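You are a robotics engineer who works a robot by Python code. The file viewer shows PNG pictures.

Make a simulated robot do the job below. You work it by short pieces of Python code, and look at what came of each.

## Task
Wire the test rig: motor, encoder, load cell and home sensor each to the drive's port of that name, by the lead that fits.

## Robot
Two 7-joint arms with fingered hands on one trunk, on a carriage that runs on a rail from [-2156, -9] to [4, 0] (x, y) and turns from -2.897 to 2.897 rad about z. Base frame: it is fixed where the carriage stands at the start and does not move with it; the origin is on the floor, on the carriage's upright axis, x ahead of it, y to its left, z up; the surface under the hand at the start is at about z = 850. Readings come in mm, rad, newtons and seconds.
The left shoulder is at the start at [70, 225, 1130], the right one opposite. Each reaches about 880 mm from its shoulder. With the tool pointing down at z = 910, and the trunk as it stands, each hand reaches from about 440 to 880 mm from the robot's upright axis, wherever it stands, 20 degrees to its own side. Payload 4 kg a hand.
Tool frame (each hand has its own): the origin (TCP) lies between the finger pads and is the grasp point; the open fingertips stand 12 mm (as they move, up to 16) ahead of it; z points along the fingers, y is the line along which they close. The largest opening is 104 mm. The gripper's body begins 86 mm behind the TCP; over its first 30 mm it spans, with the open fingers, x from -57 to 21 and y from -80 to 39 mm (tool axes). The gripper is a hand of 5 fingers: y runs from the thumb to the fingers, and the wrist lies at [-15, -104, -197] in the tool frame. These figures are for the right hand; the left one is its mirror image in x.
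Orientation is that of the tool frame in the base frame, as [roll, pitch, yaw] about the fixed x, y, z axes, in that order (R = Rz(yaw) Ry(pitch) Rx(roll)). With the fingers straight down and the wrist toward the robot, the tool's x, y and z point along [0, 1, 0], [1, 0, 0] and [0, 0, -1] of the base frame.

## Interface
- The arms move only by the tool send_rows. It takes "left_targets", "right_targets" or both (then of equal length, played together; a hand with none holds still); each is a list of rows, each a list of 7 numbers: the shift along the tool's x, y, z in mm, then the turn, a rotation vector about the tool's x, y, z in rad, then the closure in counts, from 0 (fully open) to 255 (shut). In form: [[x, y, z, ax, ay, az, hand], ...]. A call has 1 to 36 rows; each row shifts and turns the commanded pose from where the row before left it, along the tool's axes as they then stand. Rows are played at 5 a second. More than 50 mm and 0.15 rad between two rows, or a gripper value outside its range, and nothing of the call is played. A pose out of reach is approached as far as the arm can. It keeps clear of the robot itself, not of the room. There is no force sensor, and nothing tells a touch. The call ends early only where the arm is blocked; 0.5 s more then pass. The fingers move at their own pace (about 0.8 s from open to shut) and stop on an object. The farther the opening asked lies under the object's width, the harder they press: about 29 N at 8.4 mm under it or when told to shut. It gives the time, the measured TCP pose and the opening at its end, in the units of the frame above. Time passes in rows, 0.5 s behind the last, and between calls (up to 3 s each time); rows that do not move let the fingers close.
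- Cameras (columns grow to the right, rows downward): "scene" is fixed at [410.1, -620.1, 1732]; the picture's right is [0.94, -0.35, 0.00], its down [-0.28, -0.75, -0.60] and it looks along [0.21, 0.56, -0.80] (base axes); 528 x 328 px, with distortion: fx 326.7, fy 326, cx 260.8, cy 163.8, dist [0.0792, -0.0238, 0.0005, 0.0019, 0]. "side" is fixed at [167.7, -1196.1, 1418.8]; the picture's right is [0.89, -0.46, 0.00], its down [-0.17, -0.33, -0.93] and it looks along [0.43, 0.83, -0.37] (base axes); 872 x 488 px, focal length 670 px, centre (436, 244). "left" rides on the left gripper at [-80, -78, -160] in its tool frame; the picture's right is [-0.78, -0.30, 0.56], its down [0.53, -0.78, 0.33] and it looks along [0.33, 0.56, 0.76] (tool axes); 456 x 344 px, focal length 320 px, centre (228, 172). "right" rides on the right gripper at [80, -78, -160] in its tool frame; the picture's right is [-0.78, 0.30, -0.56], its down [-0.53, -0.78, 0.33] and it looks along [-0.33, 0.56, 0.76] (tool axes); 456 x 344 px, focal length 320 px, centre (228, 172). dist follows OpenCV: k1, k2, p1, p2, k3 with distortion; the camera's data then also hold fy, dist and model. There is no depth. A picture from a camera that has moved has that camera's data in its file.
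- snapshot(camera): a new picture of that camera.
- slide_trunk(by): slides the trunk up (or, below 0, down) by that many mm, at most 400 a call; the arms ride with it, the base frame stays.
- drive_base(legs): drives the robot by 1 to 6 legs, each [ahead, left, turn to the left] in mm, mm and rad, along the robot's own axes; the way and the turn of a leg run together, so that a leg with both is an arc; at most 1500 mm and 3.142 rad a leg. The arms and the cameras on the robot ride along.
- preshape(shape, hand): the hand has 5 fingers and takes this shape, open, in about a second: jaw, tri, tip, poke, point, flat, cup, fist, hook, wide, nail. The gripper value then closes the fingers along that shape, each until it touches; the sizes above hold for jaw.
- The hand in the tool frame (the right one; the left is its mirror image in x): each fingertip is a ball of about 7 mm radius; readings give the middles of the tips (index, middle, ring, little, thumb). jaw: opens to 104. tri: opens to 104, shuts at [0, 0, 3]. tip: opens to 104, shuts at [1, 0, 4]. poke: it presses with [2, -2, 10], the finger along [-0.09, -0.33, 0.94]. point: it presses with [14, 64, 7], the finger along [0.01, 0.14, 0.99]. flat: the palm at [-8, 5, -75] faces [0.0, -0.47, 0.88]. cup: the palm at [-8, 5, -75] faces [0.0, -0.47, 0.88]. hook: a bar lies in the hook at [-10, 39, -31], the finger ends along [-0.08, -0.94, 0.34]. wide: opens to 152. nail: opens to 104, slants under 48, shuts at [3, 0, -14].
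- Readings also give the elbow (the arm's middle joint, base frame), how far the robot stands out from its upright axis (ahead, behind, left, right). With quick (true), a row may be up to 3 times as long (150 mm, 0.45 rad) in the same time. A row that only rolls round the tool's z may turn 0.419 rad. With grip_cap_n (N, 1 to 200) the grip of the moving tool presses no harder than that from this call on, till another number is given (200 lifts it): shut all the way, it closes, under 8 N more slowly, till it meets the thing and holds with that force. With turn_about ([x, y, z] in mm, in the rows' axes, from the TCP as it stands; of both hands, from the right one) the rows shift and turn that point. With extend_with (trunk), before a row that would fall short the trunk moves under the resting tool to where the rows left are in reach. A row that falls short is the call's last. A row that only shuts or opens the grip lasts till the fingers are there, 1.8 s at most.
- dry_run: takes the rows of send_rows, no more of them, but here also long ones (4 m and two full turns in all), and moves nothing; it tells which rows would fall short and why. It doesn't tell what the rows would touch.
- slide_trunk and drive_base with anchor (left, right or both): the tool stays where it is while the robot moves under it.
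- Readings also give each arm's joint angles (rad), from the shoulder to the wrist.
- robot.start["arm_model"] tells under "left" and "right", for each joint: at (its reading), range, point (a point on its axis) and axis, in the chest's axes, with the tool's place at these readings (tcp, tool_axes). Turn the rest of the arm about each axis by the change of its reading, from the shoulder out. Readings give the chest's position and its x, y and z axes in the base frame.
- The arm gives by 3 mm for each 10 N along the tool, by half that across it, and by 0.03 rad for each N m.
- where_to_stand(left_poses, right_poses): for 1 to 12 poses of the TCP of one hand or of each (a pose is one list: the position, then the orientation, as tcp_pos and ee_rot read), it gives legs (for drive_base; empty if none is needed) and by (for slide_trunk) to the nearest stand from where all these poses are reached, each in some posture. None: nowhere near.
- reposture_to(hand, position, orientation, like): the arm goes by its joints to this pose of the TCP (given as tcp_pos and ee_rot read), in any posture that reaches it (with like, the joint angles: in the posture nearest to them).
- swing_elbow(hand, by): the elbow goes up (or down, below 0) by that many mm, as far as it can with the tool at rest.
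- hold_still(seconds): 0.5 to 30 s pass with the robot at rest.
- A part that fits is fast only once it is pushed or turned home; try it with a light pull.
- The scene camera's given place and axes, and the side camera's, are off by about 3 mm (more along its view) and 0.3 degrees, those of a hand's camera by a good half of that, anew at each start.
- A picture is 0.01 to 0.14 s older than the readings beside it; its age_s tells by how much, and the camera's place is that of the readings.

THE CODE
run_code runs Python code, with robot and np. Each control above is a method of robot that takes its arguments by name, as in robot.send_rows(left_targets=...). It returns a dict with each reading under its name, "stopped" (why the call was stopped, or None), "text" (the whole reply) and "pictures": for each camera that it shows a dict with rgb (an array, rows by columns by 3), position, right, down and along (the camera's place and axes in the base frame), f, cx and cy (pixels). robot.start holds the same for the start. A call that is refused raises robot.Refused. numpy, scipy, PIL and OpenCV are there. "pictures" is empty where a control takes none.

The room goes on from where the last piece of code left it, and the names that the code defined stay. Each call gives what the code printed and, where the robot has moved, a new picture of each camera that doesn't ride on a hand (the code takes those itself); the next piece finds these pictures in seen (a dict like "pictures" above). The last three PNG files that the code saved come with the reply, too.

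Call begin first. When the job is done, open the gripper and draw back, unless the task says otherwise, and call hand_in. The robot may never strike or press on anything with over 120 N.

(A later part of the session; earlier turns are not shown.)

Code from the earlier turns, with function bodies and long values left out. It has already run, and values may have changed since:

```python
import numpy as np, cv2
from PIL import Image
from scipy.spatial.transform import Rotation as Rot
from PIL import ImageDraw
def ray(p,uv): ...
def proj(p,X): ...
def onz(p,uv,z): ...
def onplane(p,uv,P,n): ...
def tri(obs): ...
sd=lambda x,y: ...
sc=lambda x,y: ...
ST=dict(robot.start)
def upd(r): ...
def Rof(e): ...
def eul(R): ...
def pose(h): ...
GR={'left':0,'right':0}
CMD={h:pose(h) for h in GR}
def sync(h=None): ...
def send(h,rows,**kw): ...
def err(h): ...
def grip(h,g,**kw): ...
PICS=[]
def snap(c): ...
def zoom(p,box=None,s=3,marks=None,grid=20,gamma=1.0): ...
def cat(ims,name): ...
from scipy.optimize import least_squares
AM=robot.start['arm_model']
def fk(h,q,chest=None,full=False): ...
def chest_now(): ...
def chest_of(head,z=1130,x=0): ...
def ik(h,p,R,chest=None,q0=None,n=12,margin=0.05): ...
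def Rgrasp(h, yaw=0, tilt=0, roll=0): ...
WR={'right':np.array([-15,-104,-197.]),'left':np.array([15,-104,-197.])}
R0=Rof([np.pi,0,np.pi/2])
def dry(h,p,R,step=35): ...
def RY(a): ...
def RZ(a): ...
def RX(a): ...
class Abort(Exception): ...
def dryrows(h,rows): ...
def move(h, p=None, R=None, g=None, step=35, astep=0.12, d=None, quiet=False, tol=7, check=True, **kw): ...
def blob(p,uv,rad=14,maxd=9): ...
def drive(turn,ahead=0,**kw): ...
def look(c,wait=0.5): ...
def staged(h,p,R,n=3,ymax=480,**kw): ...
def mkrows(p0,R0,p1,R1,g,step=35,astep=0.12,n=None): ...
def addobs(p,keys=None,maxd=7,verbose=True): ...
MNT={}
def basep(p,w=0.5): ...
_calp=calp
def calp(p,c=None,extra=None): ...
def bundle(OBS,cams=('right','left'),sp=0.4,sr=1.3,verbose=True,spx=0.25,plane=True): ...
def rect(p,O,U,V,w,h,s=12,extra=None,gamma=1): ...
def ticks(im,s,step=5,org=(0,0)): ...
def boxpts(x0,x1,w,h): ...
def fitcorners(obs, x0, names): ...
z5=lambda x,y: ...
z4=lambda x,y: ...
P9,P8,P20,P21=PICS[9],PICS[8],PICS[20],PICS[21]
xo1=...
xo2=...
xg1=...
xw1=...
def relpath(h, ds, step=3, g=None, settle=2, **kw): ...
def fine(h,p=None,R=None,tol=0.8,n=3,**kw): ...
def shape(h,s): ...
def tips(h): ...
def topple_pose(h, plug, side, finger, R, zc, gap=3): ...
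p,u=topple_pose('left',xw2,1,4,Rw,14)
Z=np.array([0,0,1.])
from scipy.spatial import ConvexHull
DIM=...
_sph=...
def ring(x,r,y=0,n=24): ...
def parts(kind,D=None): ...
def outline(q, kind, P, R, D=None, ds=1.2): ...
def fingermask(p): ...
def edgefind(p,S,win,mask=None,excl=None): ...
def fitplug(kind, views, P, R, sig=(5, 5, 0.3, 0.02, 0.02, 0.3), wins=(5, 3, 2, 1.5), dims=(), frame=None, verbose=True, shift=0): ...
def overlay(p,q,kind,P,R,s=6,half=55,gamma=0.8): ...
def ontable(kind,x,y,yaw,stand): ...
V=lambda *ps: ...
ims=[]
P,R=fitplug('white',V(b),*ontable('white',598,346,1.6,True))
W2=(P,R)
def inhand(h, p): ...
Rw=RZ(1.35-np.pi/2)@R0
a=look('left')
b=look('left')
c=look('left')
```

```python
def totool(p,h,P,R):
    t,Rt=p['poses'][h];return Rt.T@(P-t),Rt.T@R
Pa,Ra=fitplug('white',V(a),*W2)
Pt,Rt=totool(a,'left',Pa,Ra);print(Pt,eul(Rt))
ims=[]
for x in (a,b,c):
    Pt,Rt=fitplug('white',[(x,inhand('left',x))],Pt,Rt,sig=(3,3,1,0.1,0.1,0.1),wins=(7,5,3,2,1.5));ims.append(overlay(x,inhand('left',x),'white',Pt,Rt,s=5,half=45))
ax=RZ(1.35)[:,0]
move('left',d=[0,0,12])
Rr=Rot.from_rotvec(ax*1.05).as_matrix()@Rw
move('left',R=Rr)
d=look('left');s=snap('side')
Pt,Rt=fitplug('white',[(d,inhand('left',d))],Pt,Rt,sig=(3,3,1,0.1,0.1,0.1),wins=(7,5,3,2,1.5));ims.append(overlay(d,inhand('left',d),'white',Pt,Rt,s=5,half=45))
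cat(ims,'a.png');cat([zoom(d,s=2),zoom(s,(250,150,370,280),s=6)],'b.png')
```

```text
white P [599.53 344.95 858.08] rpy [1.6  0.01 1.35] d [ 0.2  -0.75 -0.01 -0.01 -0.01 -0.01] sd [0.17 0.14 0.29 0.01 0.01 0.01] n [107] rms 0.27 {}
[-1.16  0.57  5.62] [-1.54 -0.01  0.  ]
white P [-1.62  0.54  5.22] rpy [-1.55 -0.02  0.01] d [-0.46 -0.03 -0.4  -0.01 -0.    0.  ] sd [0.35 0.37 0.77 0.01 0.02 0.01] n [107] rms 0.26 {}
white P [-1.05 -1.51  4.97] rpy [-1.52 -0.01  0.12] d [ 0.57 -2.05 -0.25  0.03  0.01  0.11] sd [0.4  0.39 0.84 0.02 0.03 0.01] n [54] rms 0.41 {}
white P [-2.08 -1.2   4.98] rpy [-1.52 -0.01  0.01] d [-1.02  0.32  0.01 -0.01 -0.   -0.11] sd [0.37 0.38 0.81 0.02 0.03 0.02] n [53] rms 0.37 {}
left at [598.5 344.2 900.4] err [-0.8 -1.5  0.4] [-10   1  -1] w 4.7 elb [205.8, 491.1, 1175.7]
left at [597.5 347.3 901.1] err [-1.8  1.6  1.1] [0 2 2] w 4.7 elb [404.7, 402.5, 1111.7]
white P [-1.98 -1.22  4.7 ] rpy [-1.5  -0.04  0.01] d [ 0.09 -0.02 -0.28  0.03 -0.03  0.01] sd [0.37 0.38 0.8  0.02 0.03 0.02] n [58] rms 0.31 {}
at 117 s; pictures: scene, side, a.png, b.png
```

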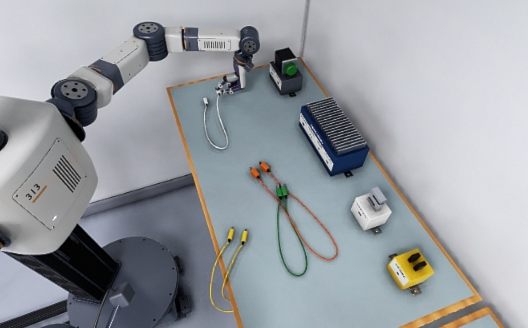

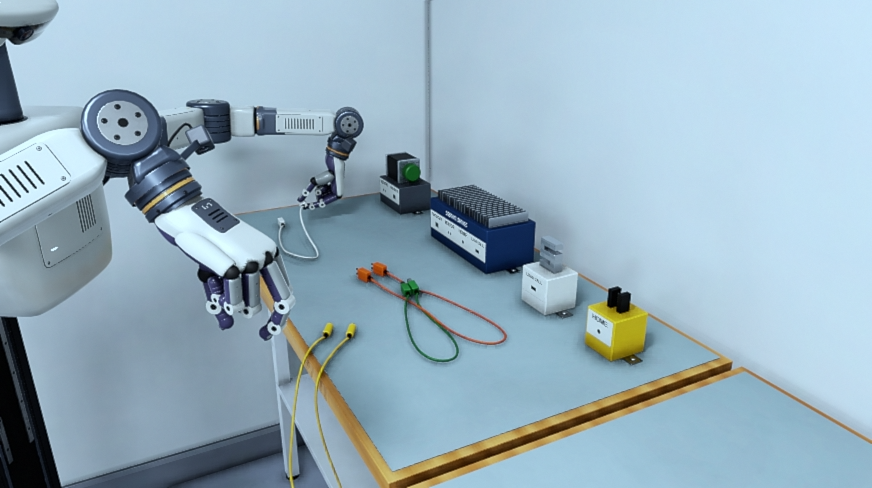

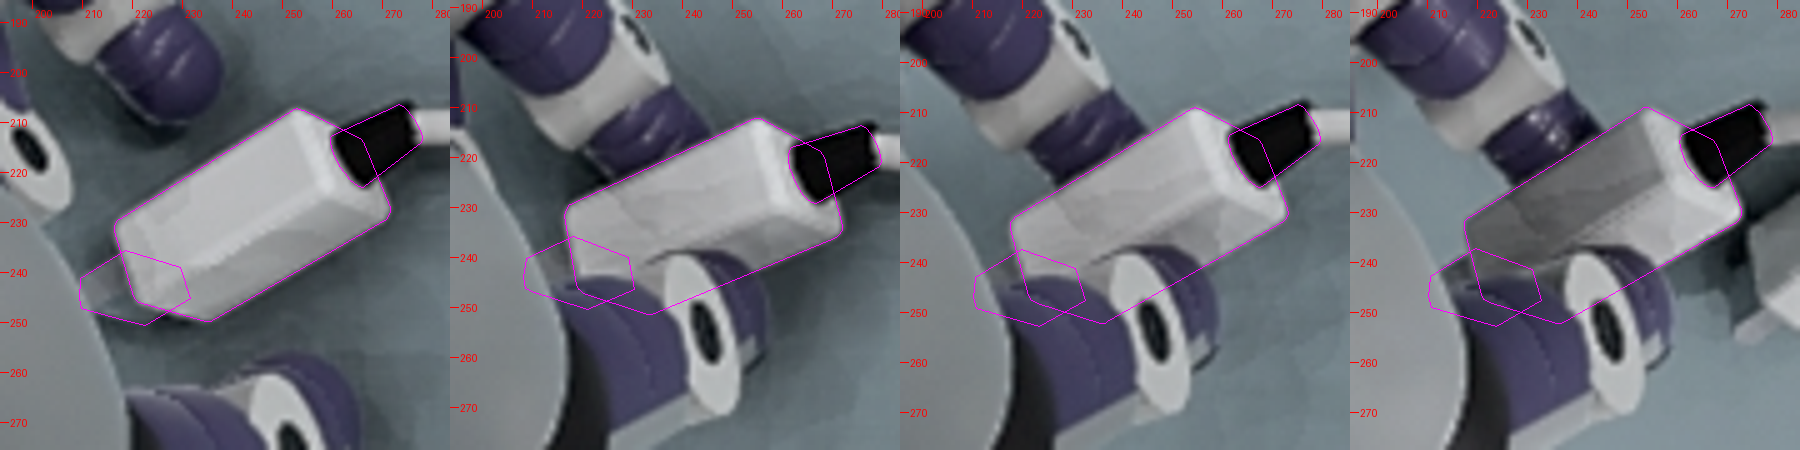

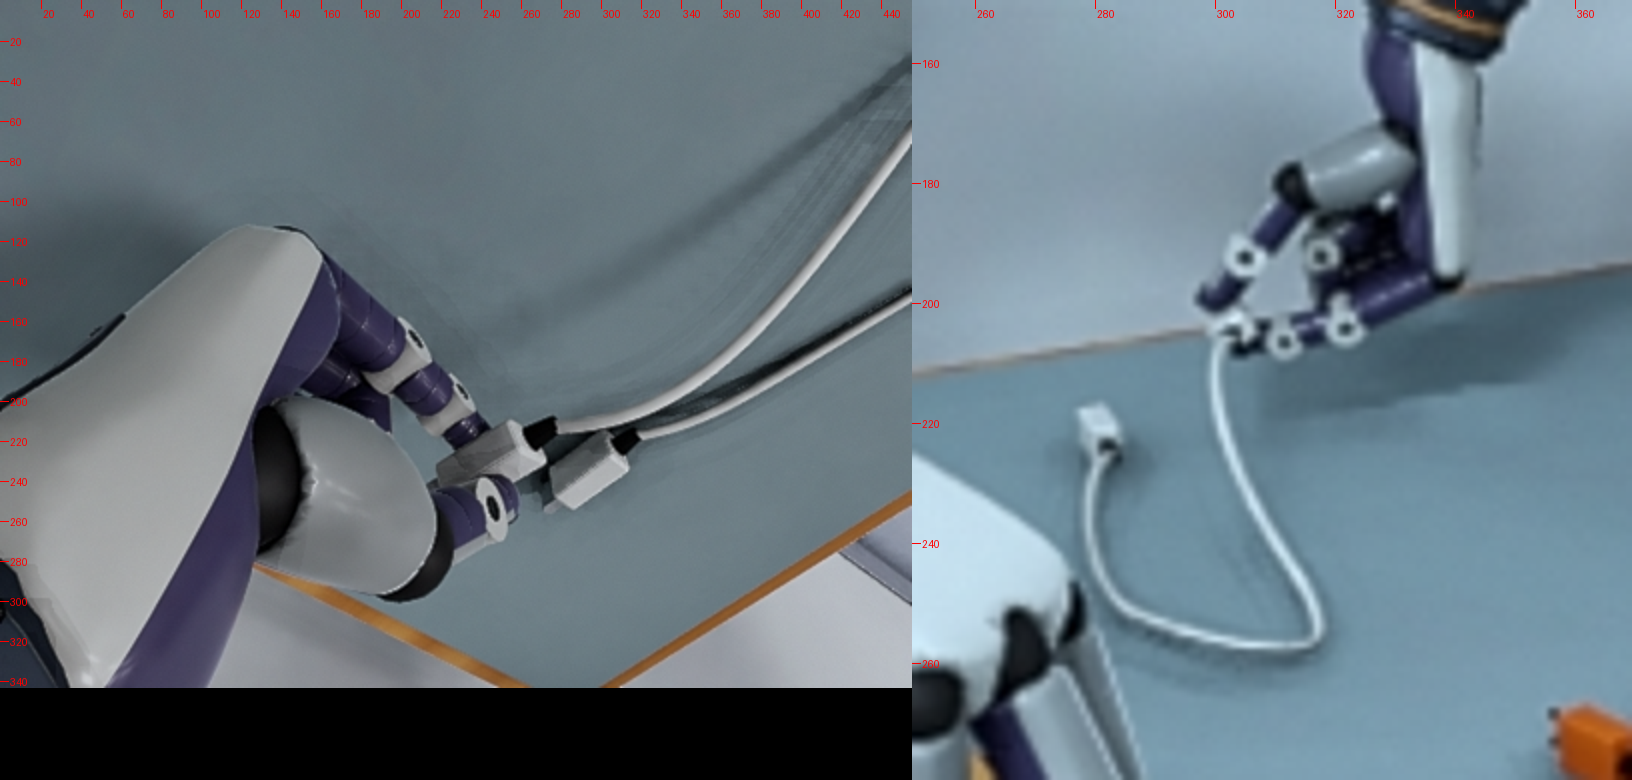

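```python
p3=PICS[3];t3,R3=p3['poses']['right']
zoom(p3,(270,90,345,175),s=12,grid=5,marks=[proj(p3,t3+R3@np.array(x)) for x in [[1.9,13.8,4.9],[-0.3,-16.3,3.2],[-36.4,-7.5,-61.4],[-9.2,-3.8,-46.7]]]).save('a.png')
def elbow_max(h,p,R,chest=None):
    c,C=chest or chest_now();sh=c+C@np.array([70,225 if h=='left' else -225,0]);w=p+R@WR[h]
    d=np.linalg.norm(w-sh);n=(w-sh)/d
    if d>660: return sh[1]+n[1]*340,d
    a=(340.6**2-320.6**2+d*d)/(2*d);r=np.sqrt(340.6**2-a*a)
    return (sh+a*n)[1]+r*np.sqrt(1-n[1]**2),d
print(elbow_max('left',*pose('left')))
```

```text
(np.float64(407.2477492173747), np.float64(571.7648938231389))
at 117 s; pictures: a.png
```

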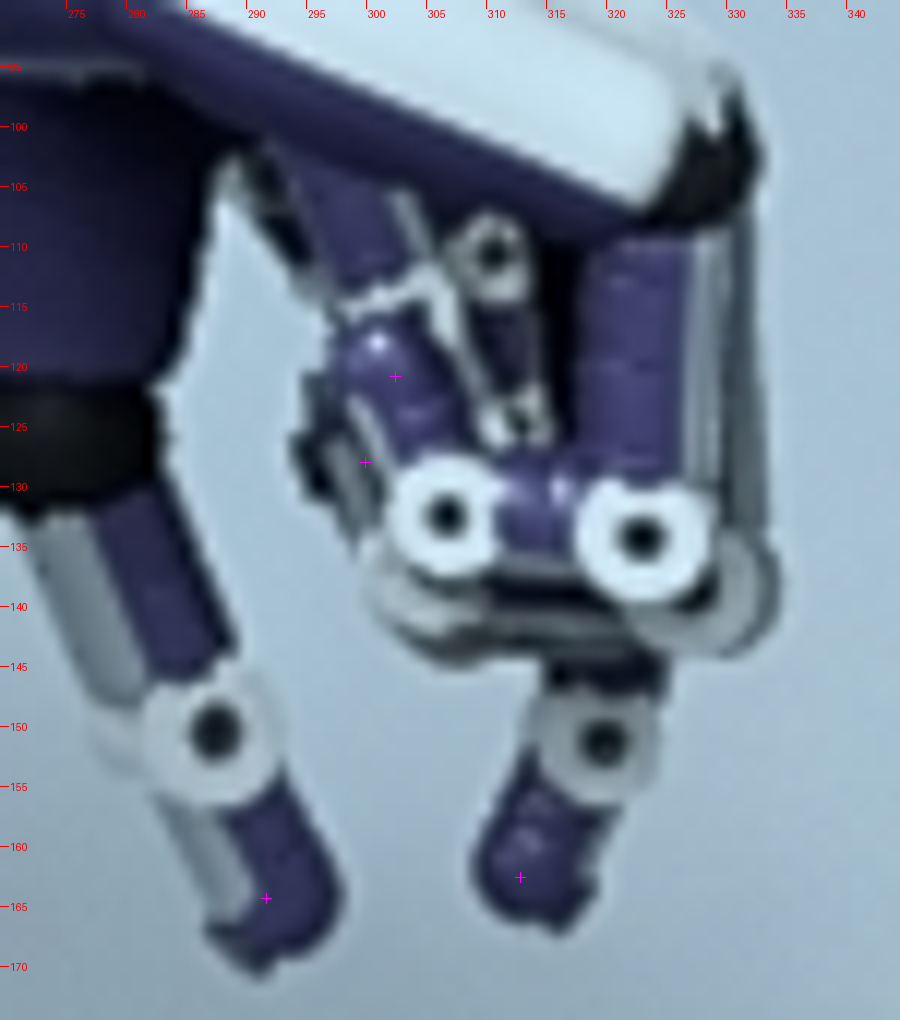

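```python
for nm,uv,x in [('litDIP',(306.7,132.3),-46),('litPIP',(323,134),-50),('idxDIP',(319.8,151),-6),('thIP',(287.3,150.5),-8),('midlow',(307,145),-17),('ringlow',(308,141),-34),('midPIP',(328,139),-17),('nail',(316,167.3),0),('thnail',(291,171),0)]:
    X=onplane(p3,uv,t3+R3[:,0]*x,R3[:,0]);print(nm,R3.T@(X-t3))
def Rhand(h,yaw,tilt,roll,rev=False):
    # plug axis along yaw; rev: plug points to the little-finger side; tilt leans the hand to the little-finger side; roll about the plug axis
    if rev: return RZ(yaw)@RX(roll)@Rgrasp(h,np.pi,tilt)
    return RZ(yaw)@RX(roll)@Rgrasp(h,0,tilt)
print(np.abs(Rhand('left',np.pi/2,0,0,True)-R0).max(),np.abs(Rhand('right',np.pi/2,0,0)-R0).max())
def posture(h,p,R,chest,q0):
    # follow the self-motion circle and list joint margins
    sols=[q for e,q in ik(h,p,R,chest,q0=q0,n=14) if e<0.5]
    lim=np.array(AM[h]['range'])
    out=[]
    for q in sols:
        out.append((round(float(np.min(np.minimum(q-lim[:,0],lim[:,1]-q))),2),q,fk(h,q,chest,True)[2][3]))
    out.sort(key=lambda o:-o[0]);return out
H=np.array([600,60,980.])
for yaw in [1.57,1.2]:
  for ra,rb in [(0.7,-0.87),(-0.87,0.7)]:
    for h,R in [('left',Rhand('left',yaw,0.43,ra,True)),('right',Rhand('right',yaw,0.52,rb))]:
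        ch=chest_of(0.1);o=posture(h,H,R,ch,np.array(ST[h+'_joint angles']))
        print(yaw,ra,rb,h,'wrist',H+R@WR[h],np.round(elbow_max(h,H,R,ch)),o[0] if o else None)
```

```text
litDIP [-46.    -5.76 -48.43]
litPIP [-50.    14.25 -45.04]
idxDIP [ -6.    22.24 -12.22]
thIP [ -8.   -22.68 -18.35]
midlow [-17.     1.87 -25.03]
ringlow [-34.    -1.36 -34.27]
midPIP [-17.    31.21 -30.06]
nail [ 0.   17.24 11.42]
thnail [  0.   -17.86  12.25]
1.2246467991473535e-16 1.2246467991473532e-16
1.57 0.7 -0.87 left wrist [ 631.86  155.73 1179.17] [338. 592.] (0.45, array([ 1.52,  0.26, -1.3 ,  1.05, -1.47,  1.56, -2.18]), array([ 371.63,  333.77, 1119.96]))
1.57 0.7 -0.87 right wrist [ 407.88  -50.75 1005.94] [117. 378.] (0.46, array([ 1.21,  0.62, -1.57,  2.05, -0.39, -1.14,  1.96]), array([ 379.55, -369.38, 1029.28]))
1.57 -0.87 0.7 left wrist [ 400.93  155.92 1011.94] [455. 380.] (0.47, array([ 0.57,  0.43, -0.77,  2.04, -0.15, -0.75,  1.07]), array([215.66, 378.58, 873.58]))
1.57 -0.87 0.7 right wrist [ 625.7   -50.92 1172.06] [ 37. 560.] (0.23, array([ 2.06,  0.24, -2.33,  1.24, -0.53,  0.93, -2.2 ]), array([ 398.64, -253.7 , 1273.89]))
1.2 0.7 -0.87 left wrist [ 664.32  137.73 1179.17] [288. 626.] (0.23, array([ 1.47,  0.08, -1.08,  0.78,  1.49, -1.77,  0.49]), array([ 383.98,  274.98, 1105.92]))
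1.2 0.7 -0.87 right wrist [ 380.83   26.22 1005.94] [124. 397.] (0.54, array([ 0.54,  0.15, -0.89,  1.98, -0.77, -1.26,  1.3 ]), array([ 279.82, -233.  ,  846.24]))
1.2 -0.87 0.7 left wrist [ 449.08  221.41 1011.94] [481. 419.] (0.62, array([ 0.62,  0.53, -0.69,  1.89,  0.79, -0.42,  0.32]), array([216.92, 410.3 , 895.59]))
1.2 -0.87 0.7 right wrist [ 583.85  -52.71 1172.06] [ 63. 520.] (0.64, array([ 1.49,  0.46, -1.32,  1.46, -1.63,  1.37, -1.37]), array([ 416.34, -319.28, 1109.73]))
at 117 s; pictures: none, as the robot has not moved
```

```python
_move=move
def move(h,p=None,R=None,d=None,**kw):
    if h=='left':
        p1=CMD[h][0].copy() if p is None else np.array(p,float)
        if d is not None: p1=p1+np.array(d,float)
        R1=CMD[h][1] if R is None else R
        p0,Ra=pose(h);rv=Rot.from_matrix(Ra.T@R1).as_rotvec()
        for t in np.linspace(0.1,1,10):
            y,dd=elbow_max(h,p0+(p1-p0)*t,Ra@Rot.from_rotvec(rv*t).as_matrix())
            if y>525: raise Abort('elbow could reach wall %.0f'%y)
    return _move(h,p,R,d=d,**kw)
move('left',R=Rw)
move('left',[588,346,880])
move('left',[588,346,863.5],step=5)
grip('left',170)
move('left',[588,340,900])
move('left',[560,200,925],R0)
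a=look('left');zoom(a,s=3).save('a.png')
def topview(p,cx,cy,w,h,s=2,z=852,step=50):
    # robot's view from above: up = +x, left = +y
    im=rect(p,[cx,cy,z],[0,-1,0],[-1,0,0],w,h,s=s)
    I=Image.fromarray(im);D=ImageDraw.Draw(I)
    for y in range(-1000,1000,step):
        u=(w/2-(y-cy))*s
        if 0<u<w*s: D.line([(u,0),(u,10)],fill=(255,0,0));D.text((u+2,10),str(y),fill=(255,0,0))
    for x in range(0,1200,step):
        v=(h/2-(x-cx))*s
        if 0<v<h*s: D.line([(0,v),(10,v)],fill=(255,0,0));D.text((12,v-5),str(x),fill=(255,0,0))
        for y in range(-1000,1000,step):
            u=(w/2-(y-cy))*s;D.ellipse([u-1,v-1,u+1,v+1],fill=(255,0,0))
    return I
s=snap('scene');topview(s,640,-40,1100,500,s=1.6).save('b.png')
```

```text
left at [600.4 347.3 898. ] err [ 1.1  1.6 -2. ] [ 3 -3  3] w 6.2 elb [213.0, 491.1, 1181.4]
left at [586.2 346.2 880.3] err [-1.8  0.2  0.3] [-4  0 -6] w 5.5 elb [203.4, 489.0, 1184.9]
left at [591.3 345.8 864.1] err [ 3.3 -0.2  0.6] [8 5 4] w 5.6 elb [214.8, 489.3, 1182.9]
left width 35.0 tips [[0.7, 24.9, 4.0], [8.6, -3.9, -48.4], [25.2, -7.0, -55.6], [35.8, -8.4, -62.2], [-0.8, -25.1, 3.2]]
left at [587.1 339.8 901. ] err [-0.9 -0.2  1. ] [-4 -1  3] w 35.0 elb [200.6, 492.0, 1185.0]
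left at [558.9 201.3 924.3] err [-1.1  1.3 -0.7] [-3 -6 -4] w 35.0 elb [274.8, 480.2, 1163.1]
at 126 s; pictures: scene, side, a.png, b.png
```

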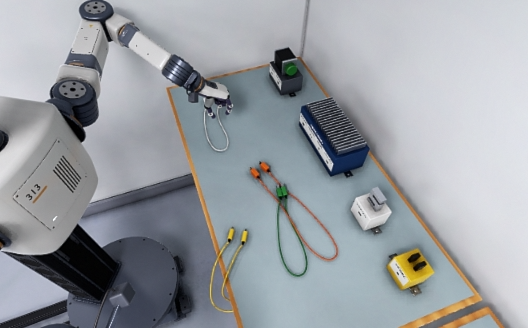

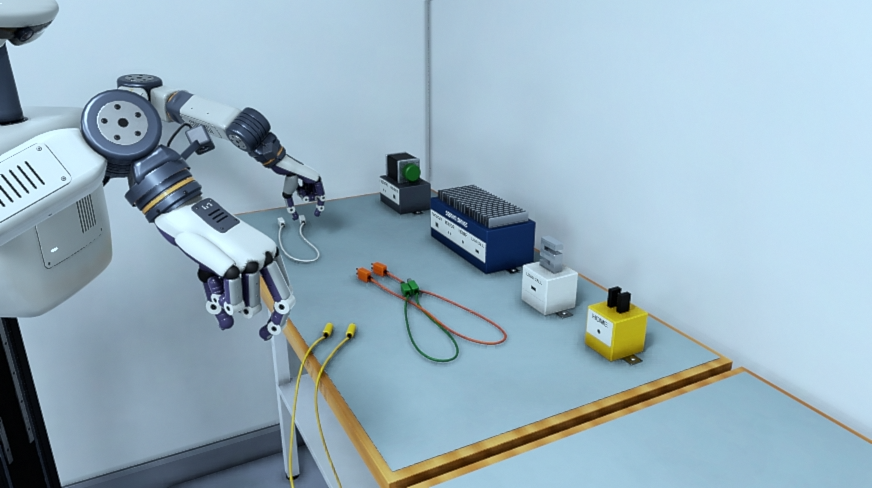

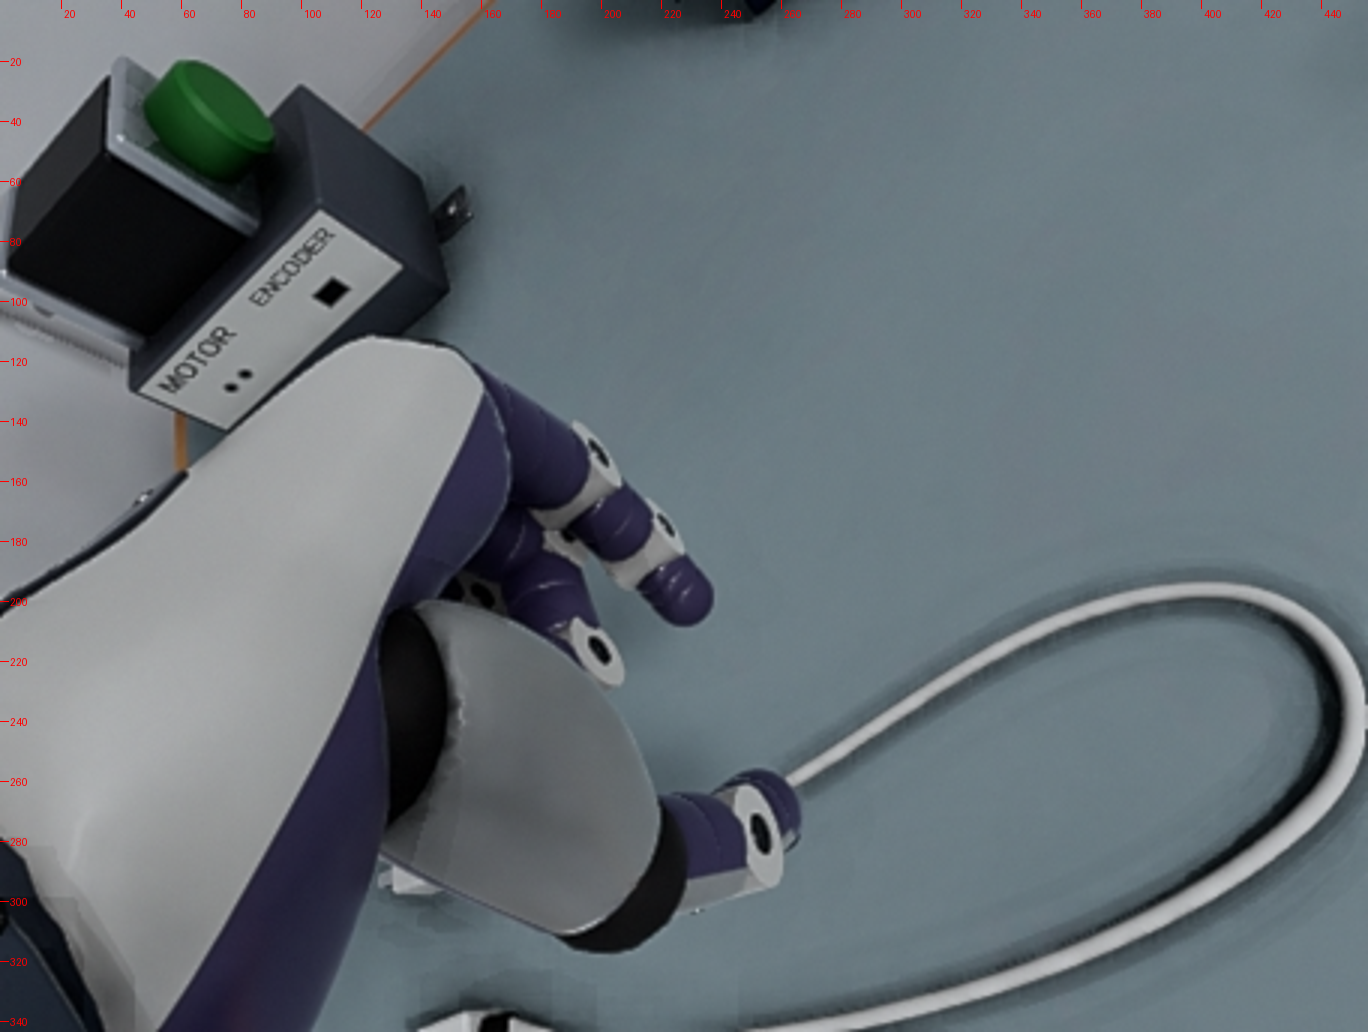

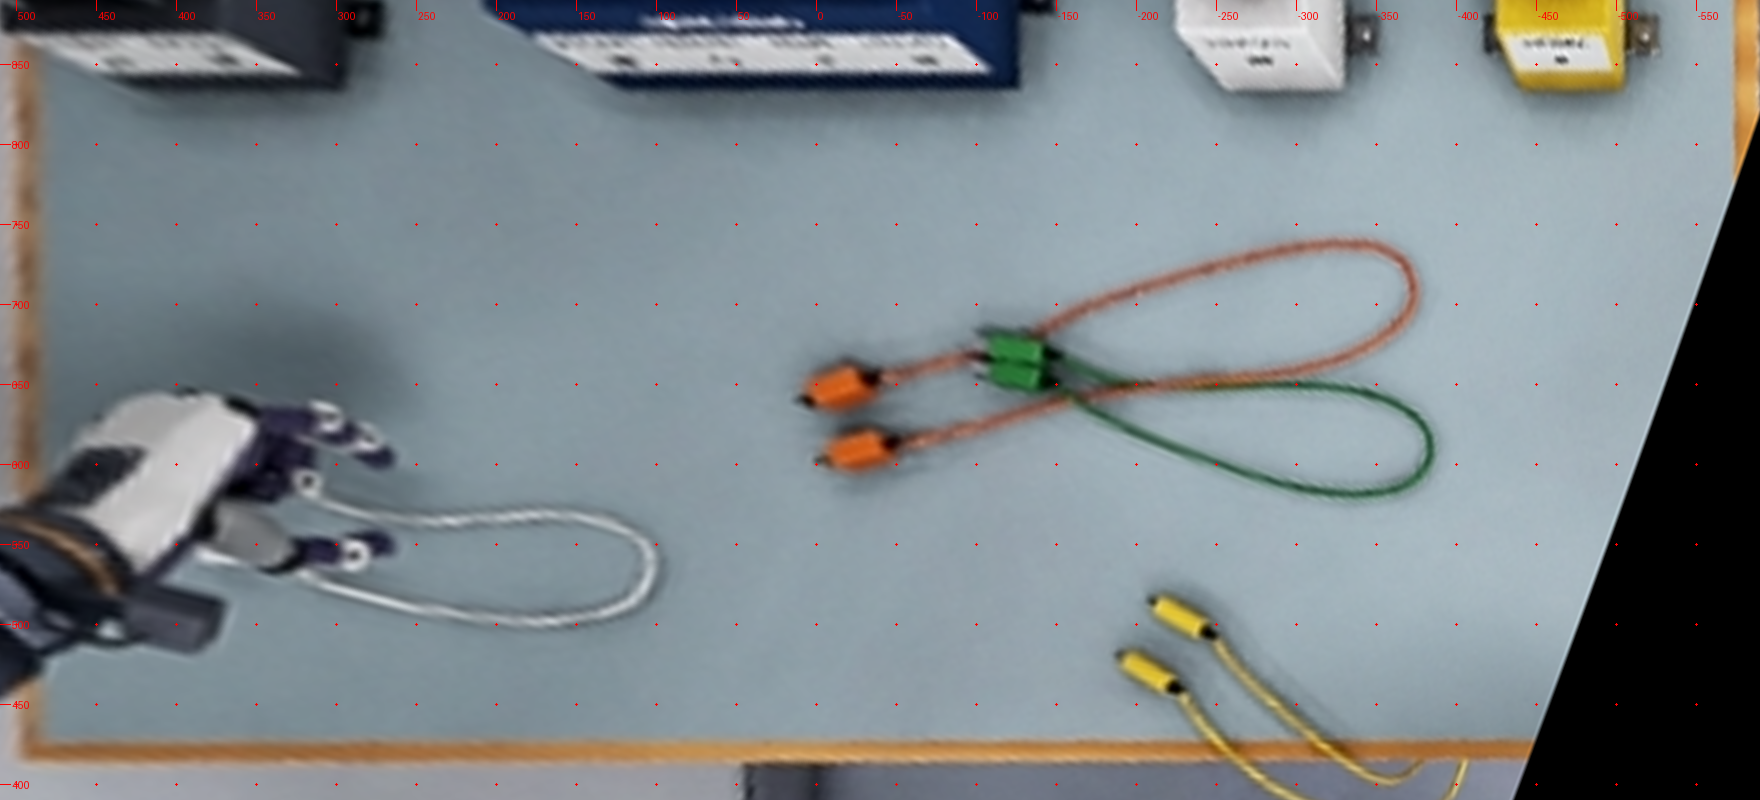

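```python
print([onz(calp(a),uv,852) for uv in [(450,238),(400,196),(380,303)]])
move('left',[531,135,885],g=245)
fine('left',[531,135,868],step=6,tol=1.5,n=1)
p=pose('left')[0]
relpath('left',[[0,0,862.8-p[2]]],step=2)
relpath('left',[[-15,-35,0],[-35,-50,0]],step=8)
b=look('left',0);s=snap('scene')
zoom(b,s=2).save('a.png');topview(s,640,-40,1100,500,s=1.6).save('b.png')
```

```text
[array([515.76, 103.5 , 852.  ]), array([552.44, 112.22, 852.  ]), array([498.88, 159.2 , 852.  ])]
left at [530.4 132.2 886.2] err [-0.6 -2.8  1.2] [1 5 3] w 9.2 elb [347.1, 454.4, 1139.4]
left at [531.6 137.2 866.5] err [ 0.6  2.2 -1.5] [ 5 -1 -2] w 4.8 elb [345.8, 451.3, 1138.8]
left at [531.4 133.8 868.6] err [ 0.4 -1.2  0.6] [ 5 -1 -2] w 4.8 elb [345.8, 451.1, 1135.0]
left at [531.3 134.1 861.9] lag [ 0.3 -0.9 -0.3] [ 5 -1 -2] w 4.8
Traceback (most recent call last):
  File "code32", line 7, in <module>
    relpath('left',[[-15,-35,0],[-35,-50,0]],step=8)
    ~~~~~~~^^^^^^^^^^^^^^^^^^^^^^^^^^^^^^^^^^^^^^^^^
  File "code23", line 12, in relpath
    if 'every row is in reach' not in t: raise Abort('dry run: '+t)
                                         ^^^^^^^^^^^^^^^^^^^^^^^^^^
Abort: dry run: left hand would fall short: row 8, 10, 12 (row 8: joint 4 at its end (1 is at the shoulder); short by 6.0 mm and 0.0 rad; the last pose is in reach with the trunk moved by 50.0 mm; with extend_with the robot looks for a place from which the rows are in reach)
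left fingertips at the last pose, as now bent (base frame): [[490.0, 48.0, 858.0], [477.0, 58.0, 909.0], [474.0, 74.0, 917.0], [473.0, 85.0, 924.0], [472.0, 49.0, 859.0]]
at 131 s; pictures: scene, side
```

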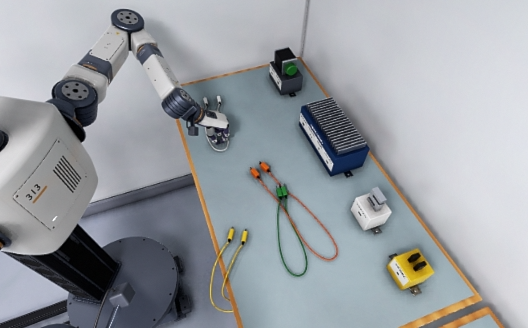

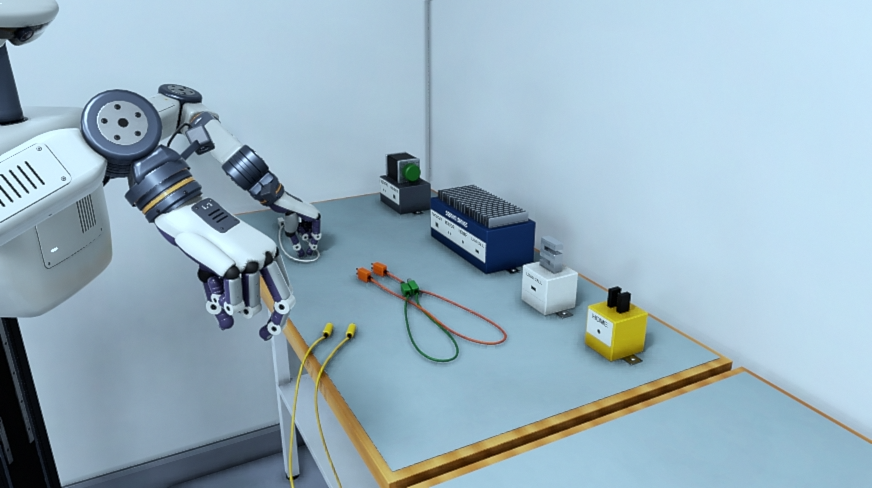

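```python
relpath('left',[Z*20],step=5)
drive(0.4,anchor='left')
print(elbow_max('left',*pose('left')))
move('left',[528,135,870],R0,step=8)
p=pose('left')[0]
relpath('left',[[0,0,862.8-p[2]]],step=2)
relpath('left',[[-15,-35,0],[-35,-50,0]],step=8)
b=look('left',0);s=snap('scene')
zoom(b,s=2).save('a.png');topview(s,640,-40,1100,500,s=1.6).save('b.png')
```

```text
left at [530.9 136.5 880.5] lag [-0.1  1.5 -1.7] [ 5 -3 -2] w 4.8
base [3.0, 1.6, -0.147] chest [0.0, -1.5, 1127.0] L [531.8, 133.1, 880.8] [334.5, 454.3, 1069.7] R [469.8, -401.3, 1079.3] [128.2, -559.5, 1158.2]
(np.float64(455.335667432741), np.float64(333.8868513709475))
left at [529.6 134.3 869.7] err [ 1.6 -0.7 -0.3] [ 2 -7  0] w 4.8 elb [332.6, 453.5, 1066.5]
left at [529.2 133.4 864.4] lag [ 1.2 -1.6  1.3] [ 2 -7  0] w 4.8
left at [478.1  48.  864.3] lag [ 0.1 -2.   1.2] [ 2  2 -1] w 4.8
at 142 s; pictures: scene, side, a.png, b.png
```

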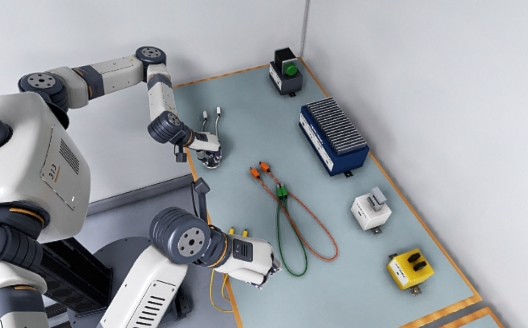

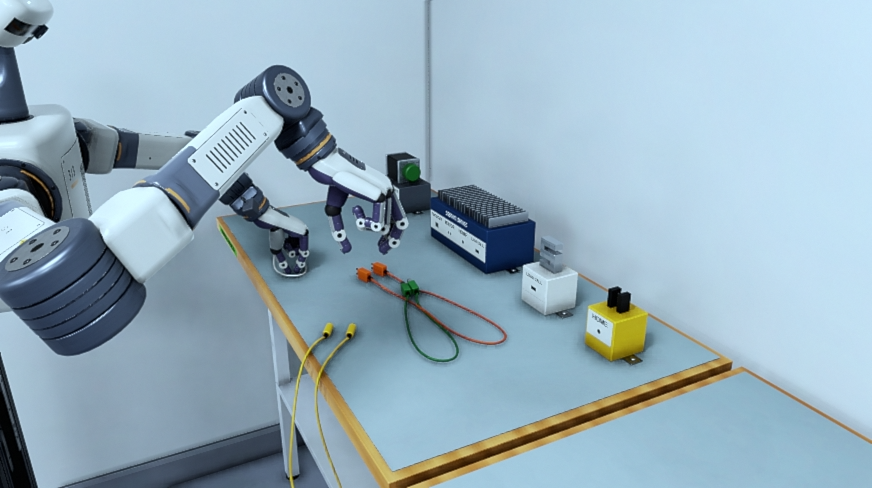

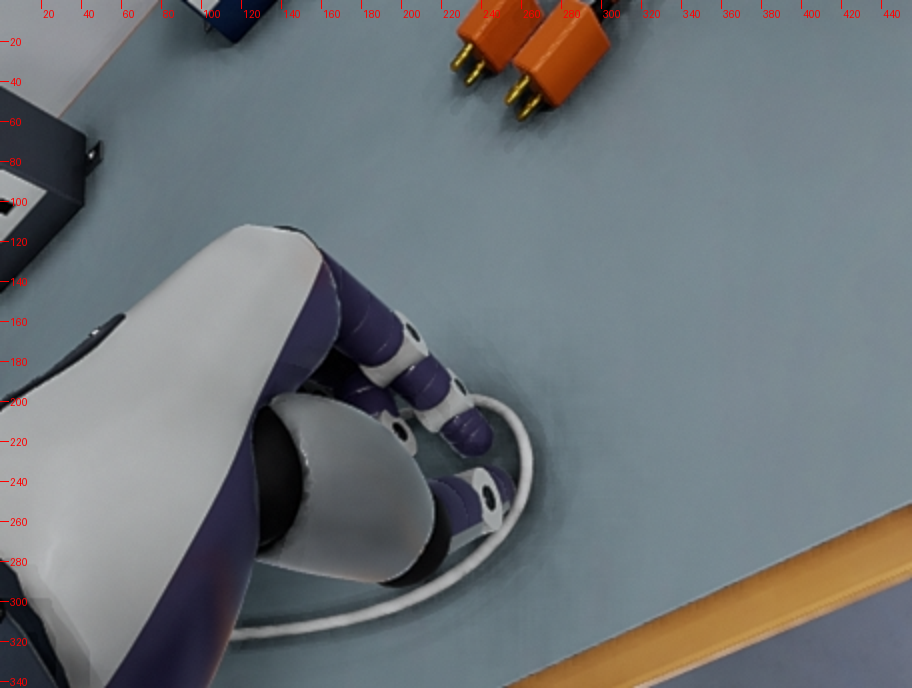

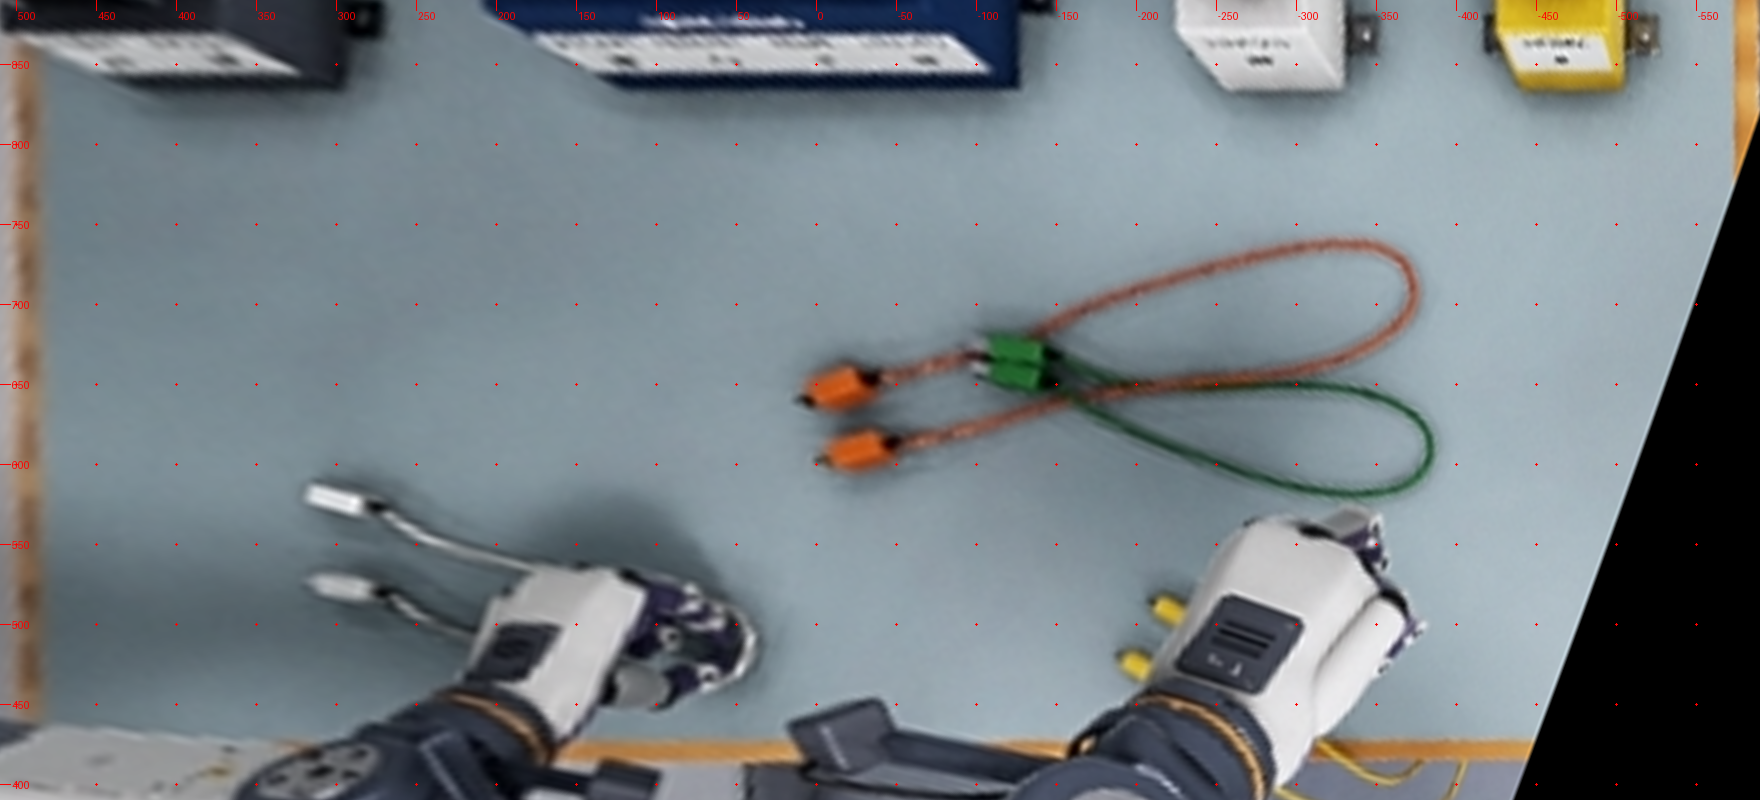

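```python
relpath('left',[[0,0,-1],[2,-100,0]],step=8)
relpath('left',[[3,-98,0]],step=8)
relpath('left',[[0,10,2],Z*50],step=10)
move('left',[560,-100,930],R0,g=170)
b=look('left');s=snap('scene')
zoom(b,s=3).save('a.png');topview(s,640,-40,1100,500,s=1.6).save('b.png')
```

```text
left at [480.5 -49.9 863. ] lag [0.5 0.1 0.9] [ 2  1 -1] w 4.8
left at [ 482.8 -147.9  860.6] lag [-0.2  0.1 -1.5] [ 2  1 -1] w 3.9
left at [ 485.1 -135.5  914.7] lag [2.1 2.5 0.6] [ 2  2 -1] w 3.5
left at [ 558.7 -101.8  929.1] err [-1.3 -1.8 -0.9] [-6 -2  0] w 32.2 elb [439.3, 231.8, 1092.1]
at 152 s; pictures: scene, side, a.png, b.png
```

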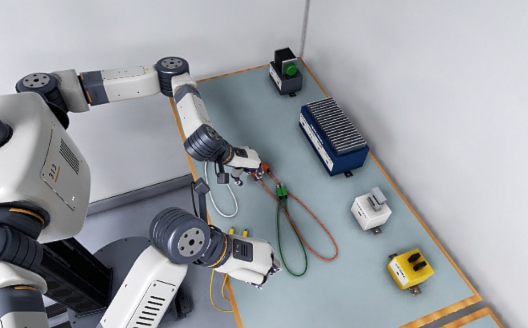

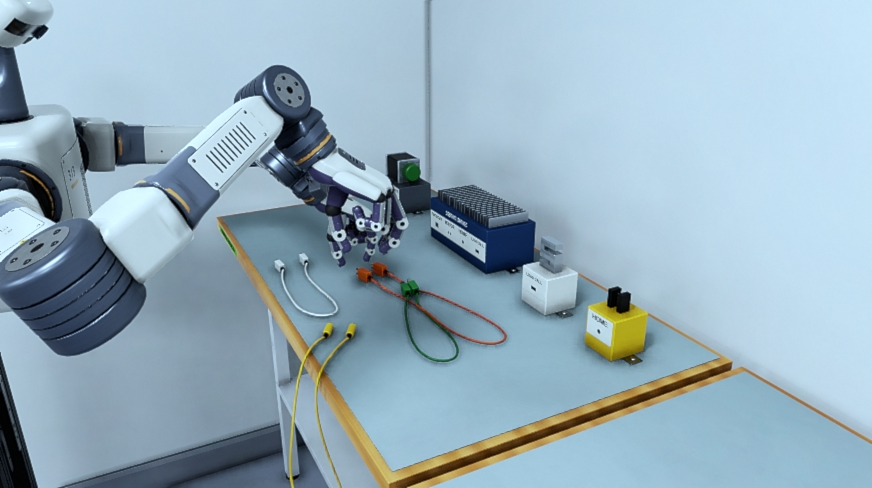

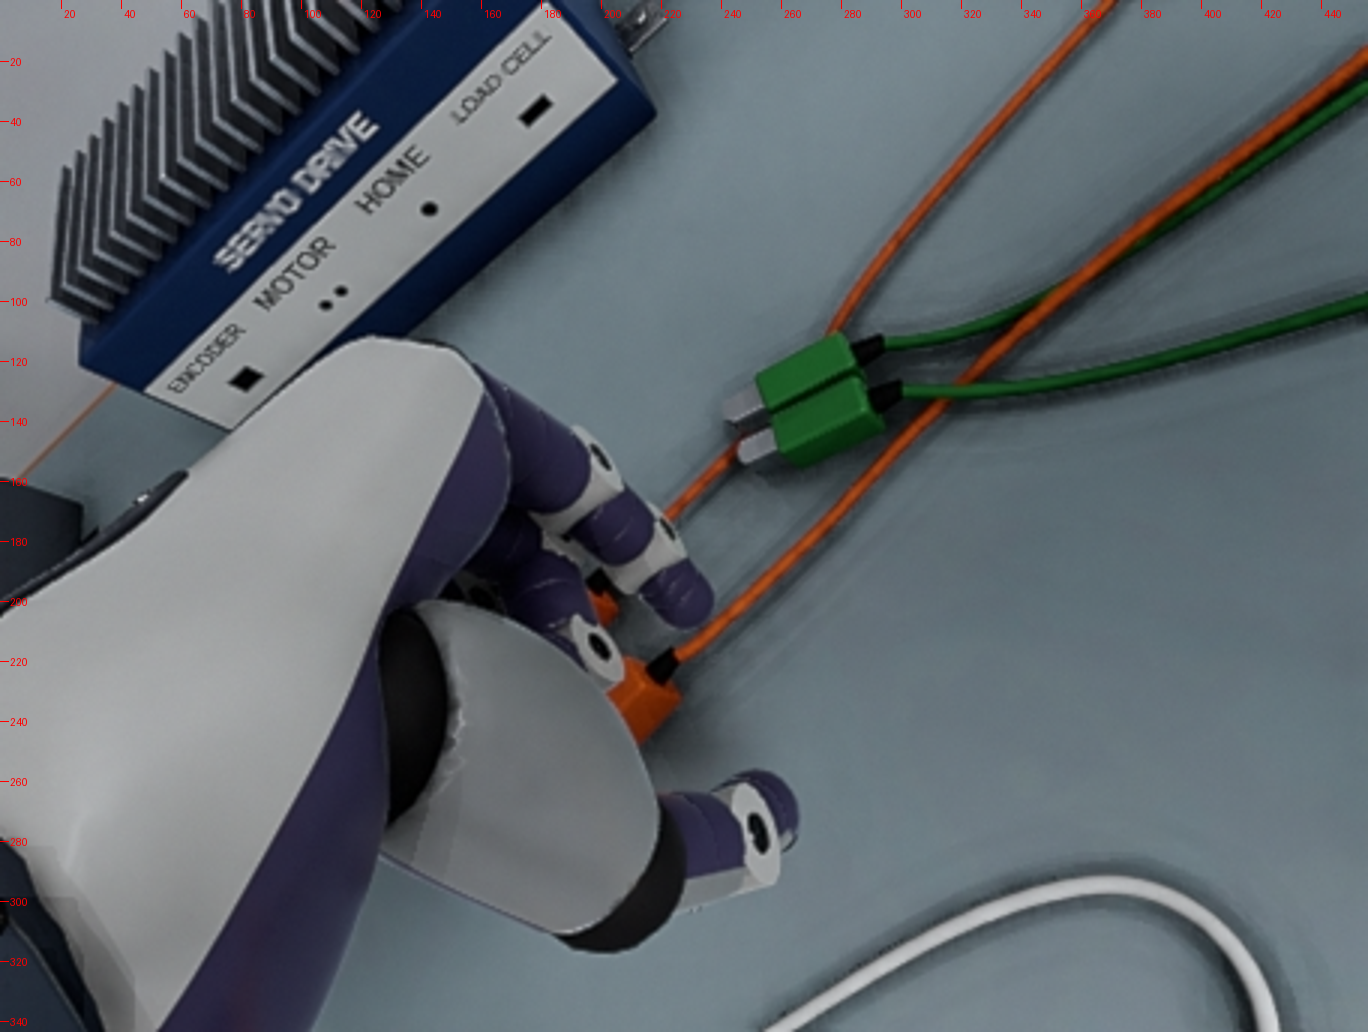

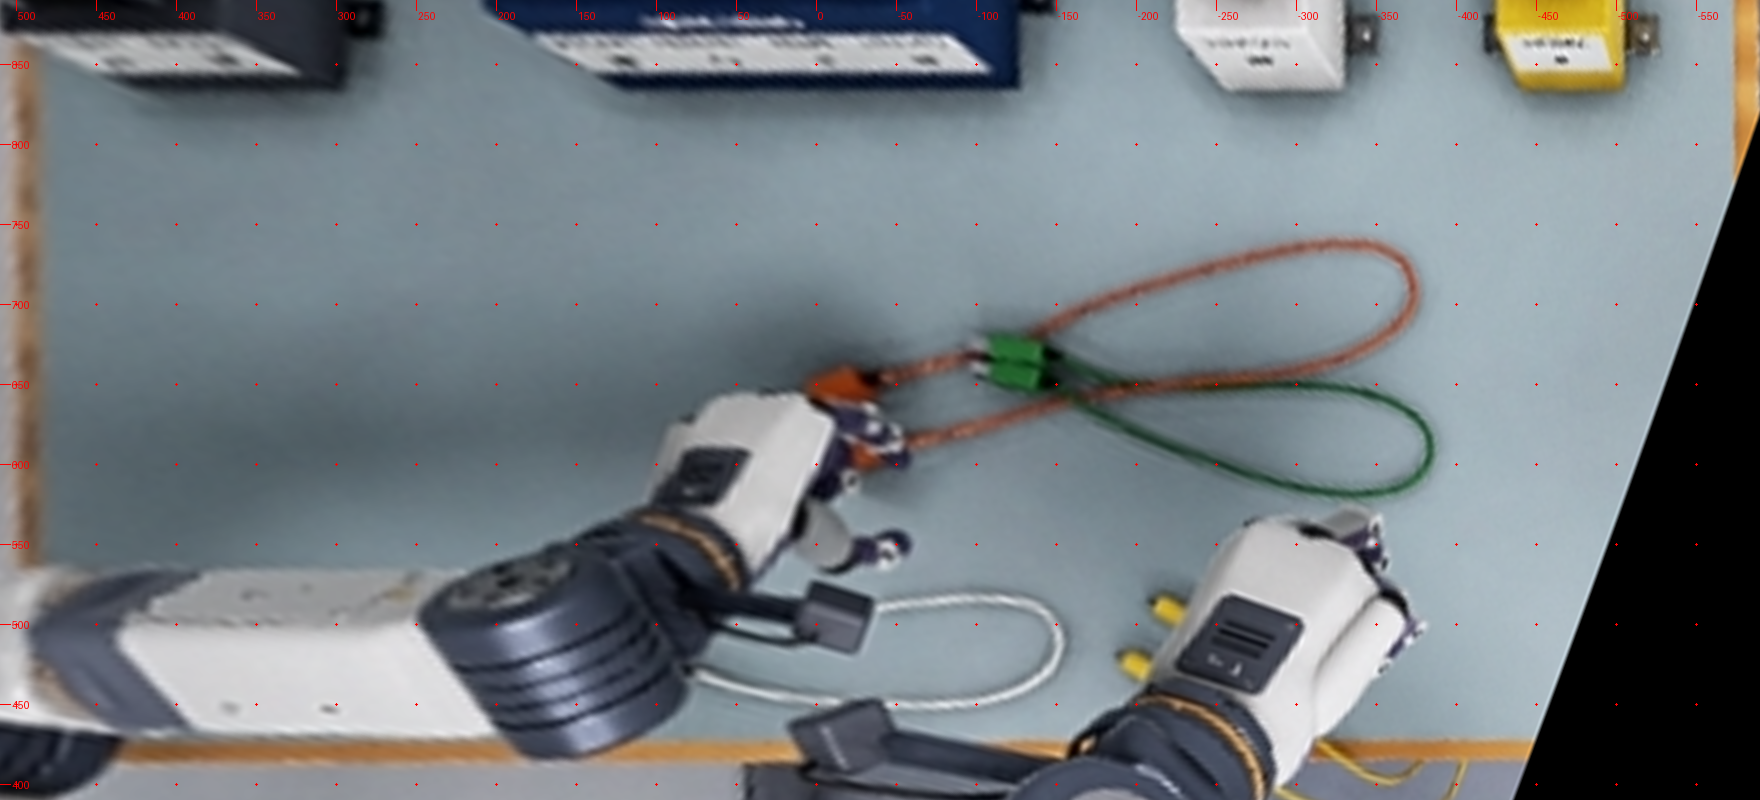

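```python
addobs(b,['d_enc','d_mot1','d_mot2','d_home','d_lc'])
G1=fitplug('green',V(b),*ontable('green',647,-133.6,1.39,True))
RA=Rhand('left',1.39,0.43,0,True)
move('left',[625,-128,895],RA,g=150)
a=look('left');G1=fitplug('green',V(a),*G1)
overlay(a,calp(a),'green',*G1,half=70).save('a.png')
print(tips('left'))
```

```text
39 d_enc [ 81.61 125.95] [-1.11  0.66]
39 d_mot1 [108.2  101.34] [-1.02  0.39]
39 d_mot2 [113.28  96.59] [-1.04  0.38]
39 d_home [142.71  69.29] [-1.11  0.5 ]
39 d_lc [178.06  36.52] [-1.16  0.66]
green P [ 648.01 -132.59  857.9 ] rpy [ 1.57 -0.    1.38] d [ 1.01  1.01 -0.    0.   -0.   -0.01] sd [0.26 0.21 0.3  0.02 0.02 0.01] n [78] rms 0.27 {}
left at [ 624.5 -128.2  897.2] err [-0.5 -0.2  2.2] [ 7 -4 -2] w 39.5 elb [423.7, 281.3, 1035.8]
green P [ 648.77 -133.58  857.8 ] rpy [1.55 0.01 1.37] d [ 0.76 -0.99 -0.09 -0.01 -0.01 -0.  ] sd [0.17 0.17 0.3  0.02 0.02 0.01] n [89] rms 0.45 {}
[[ 652.03 -135.09  893.  ]
 [ 624.54 -101.17  936.54]
 [ 624.83  -83.08  936.96]
 [ 626.35  -69.89  937.91]
 [ 596.33 -124.46  894.58]]
at 154 s; pictures: scene, side, a.png
```

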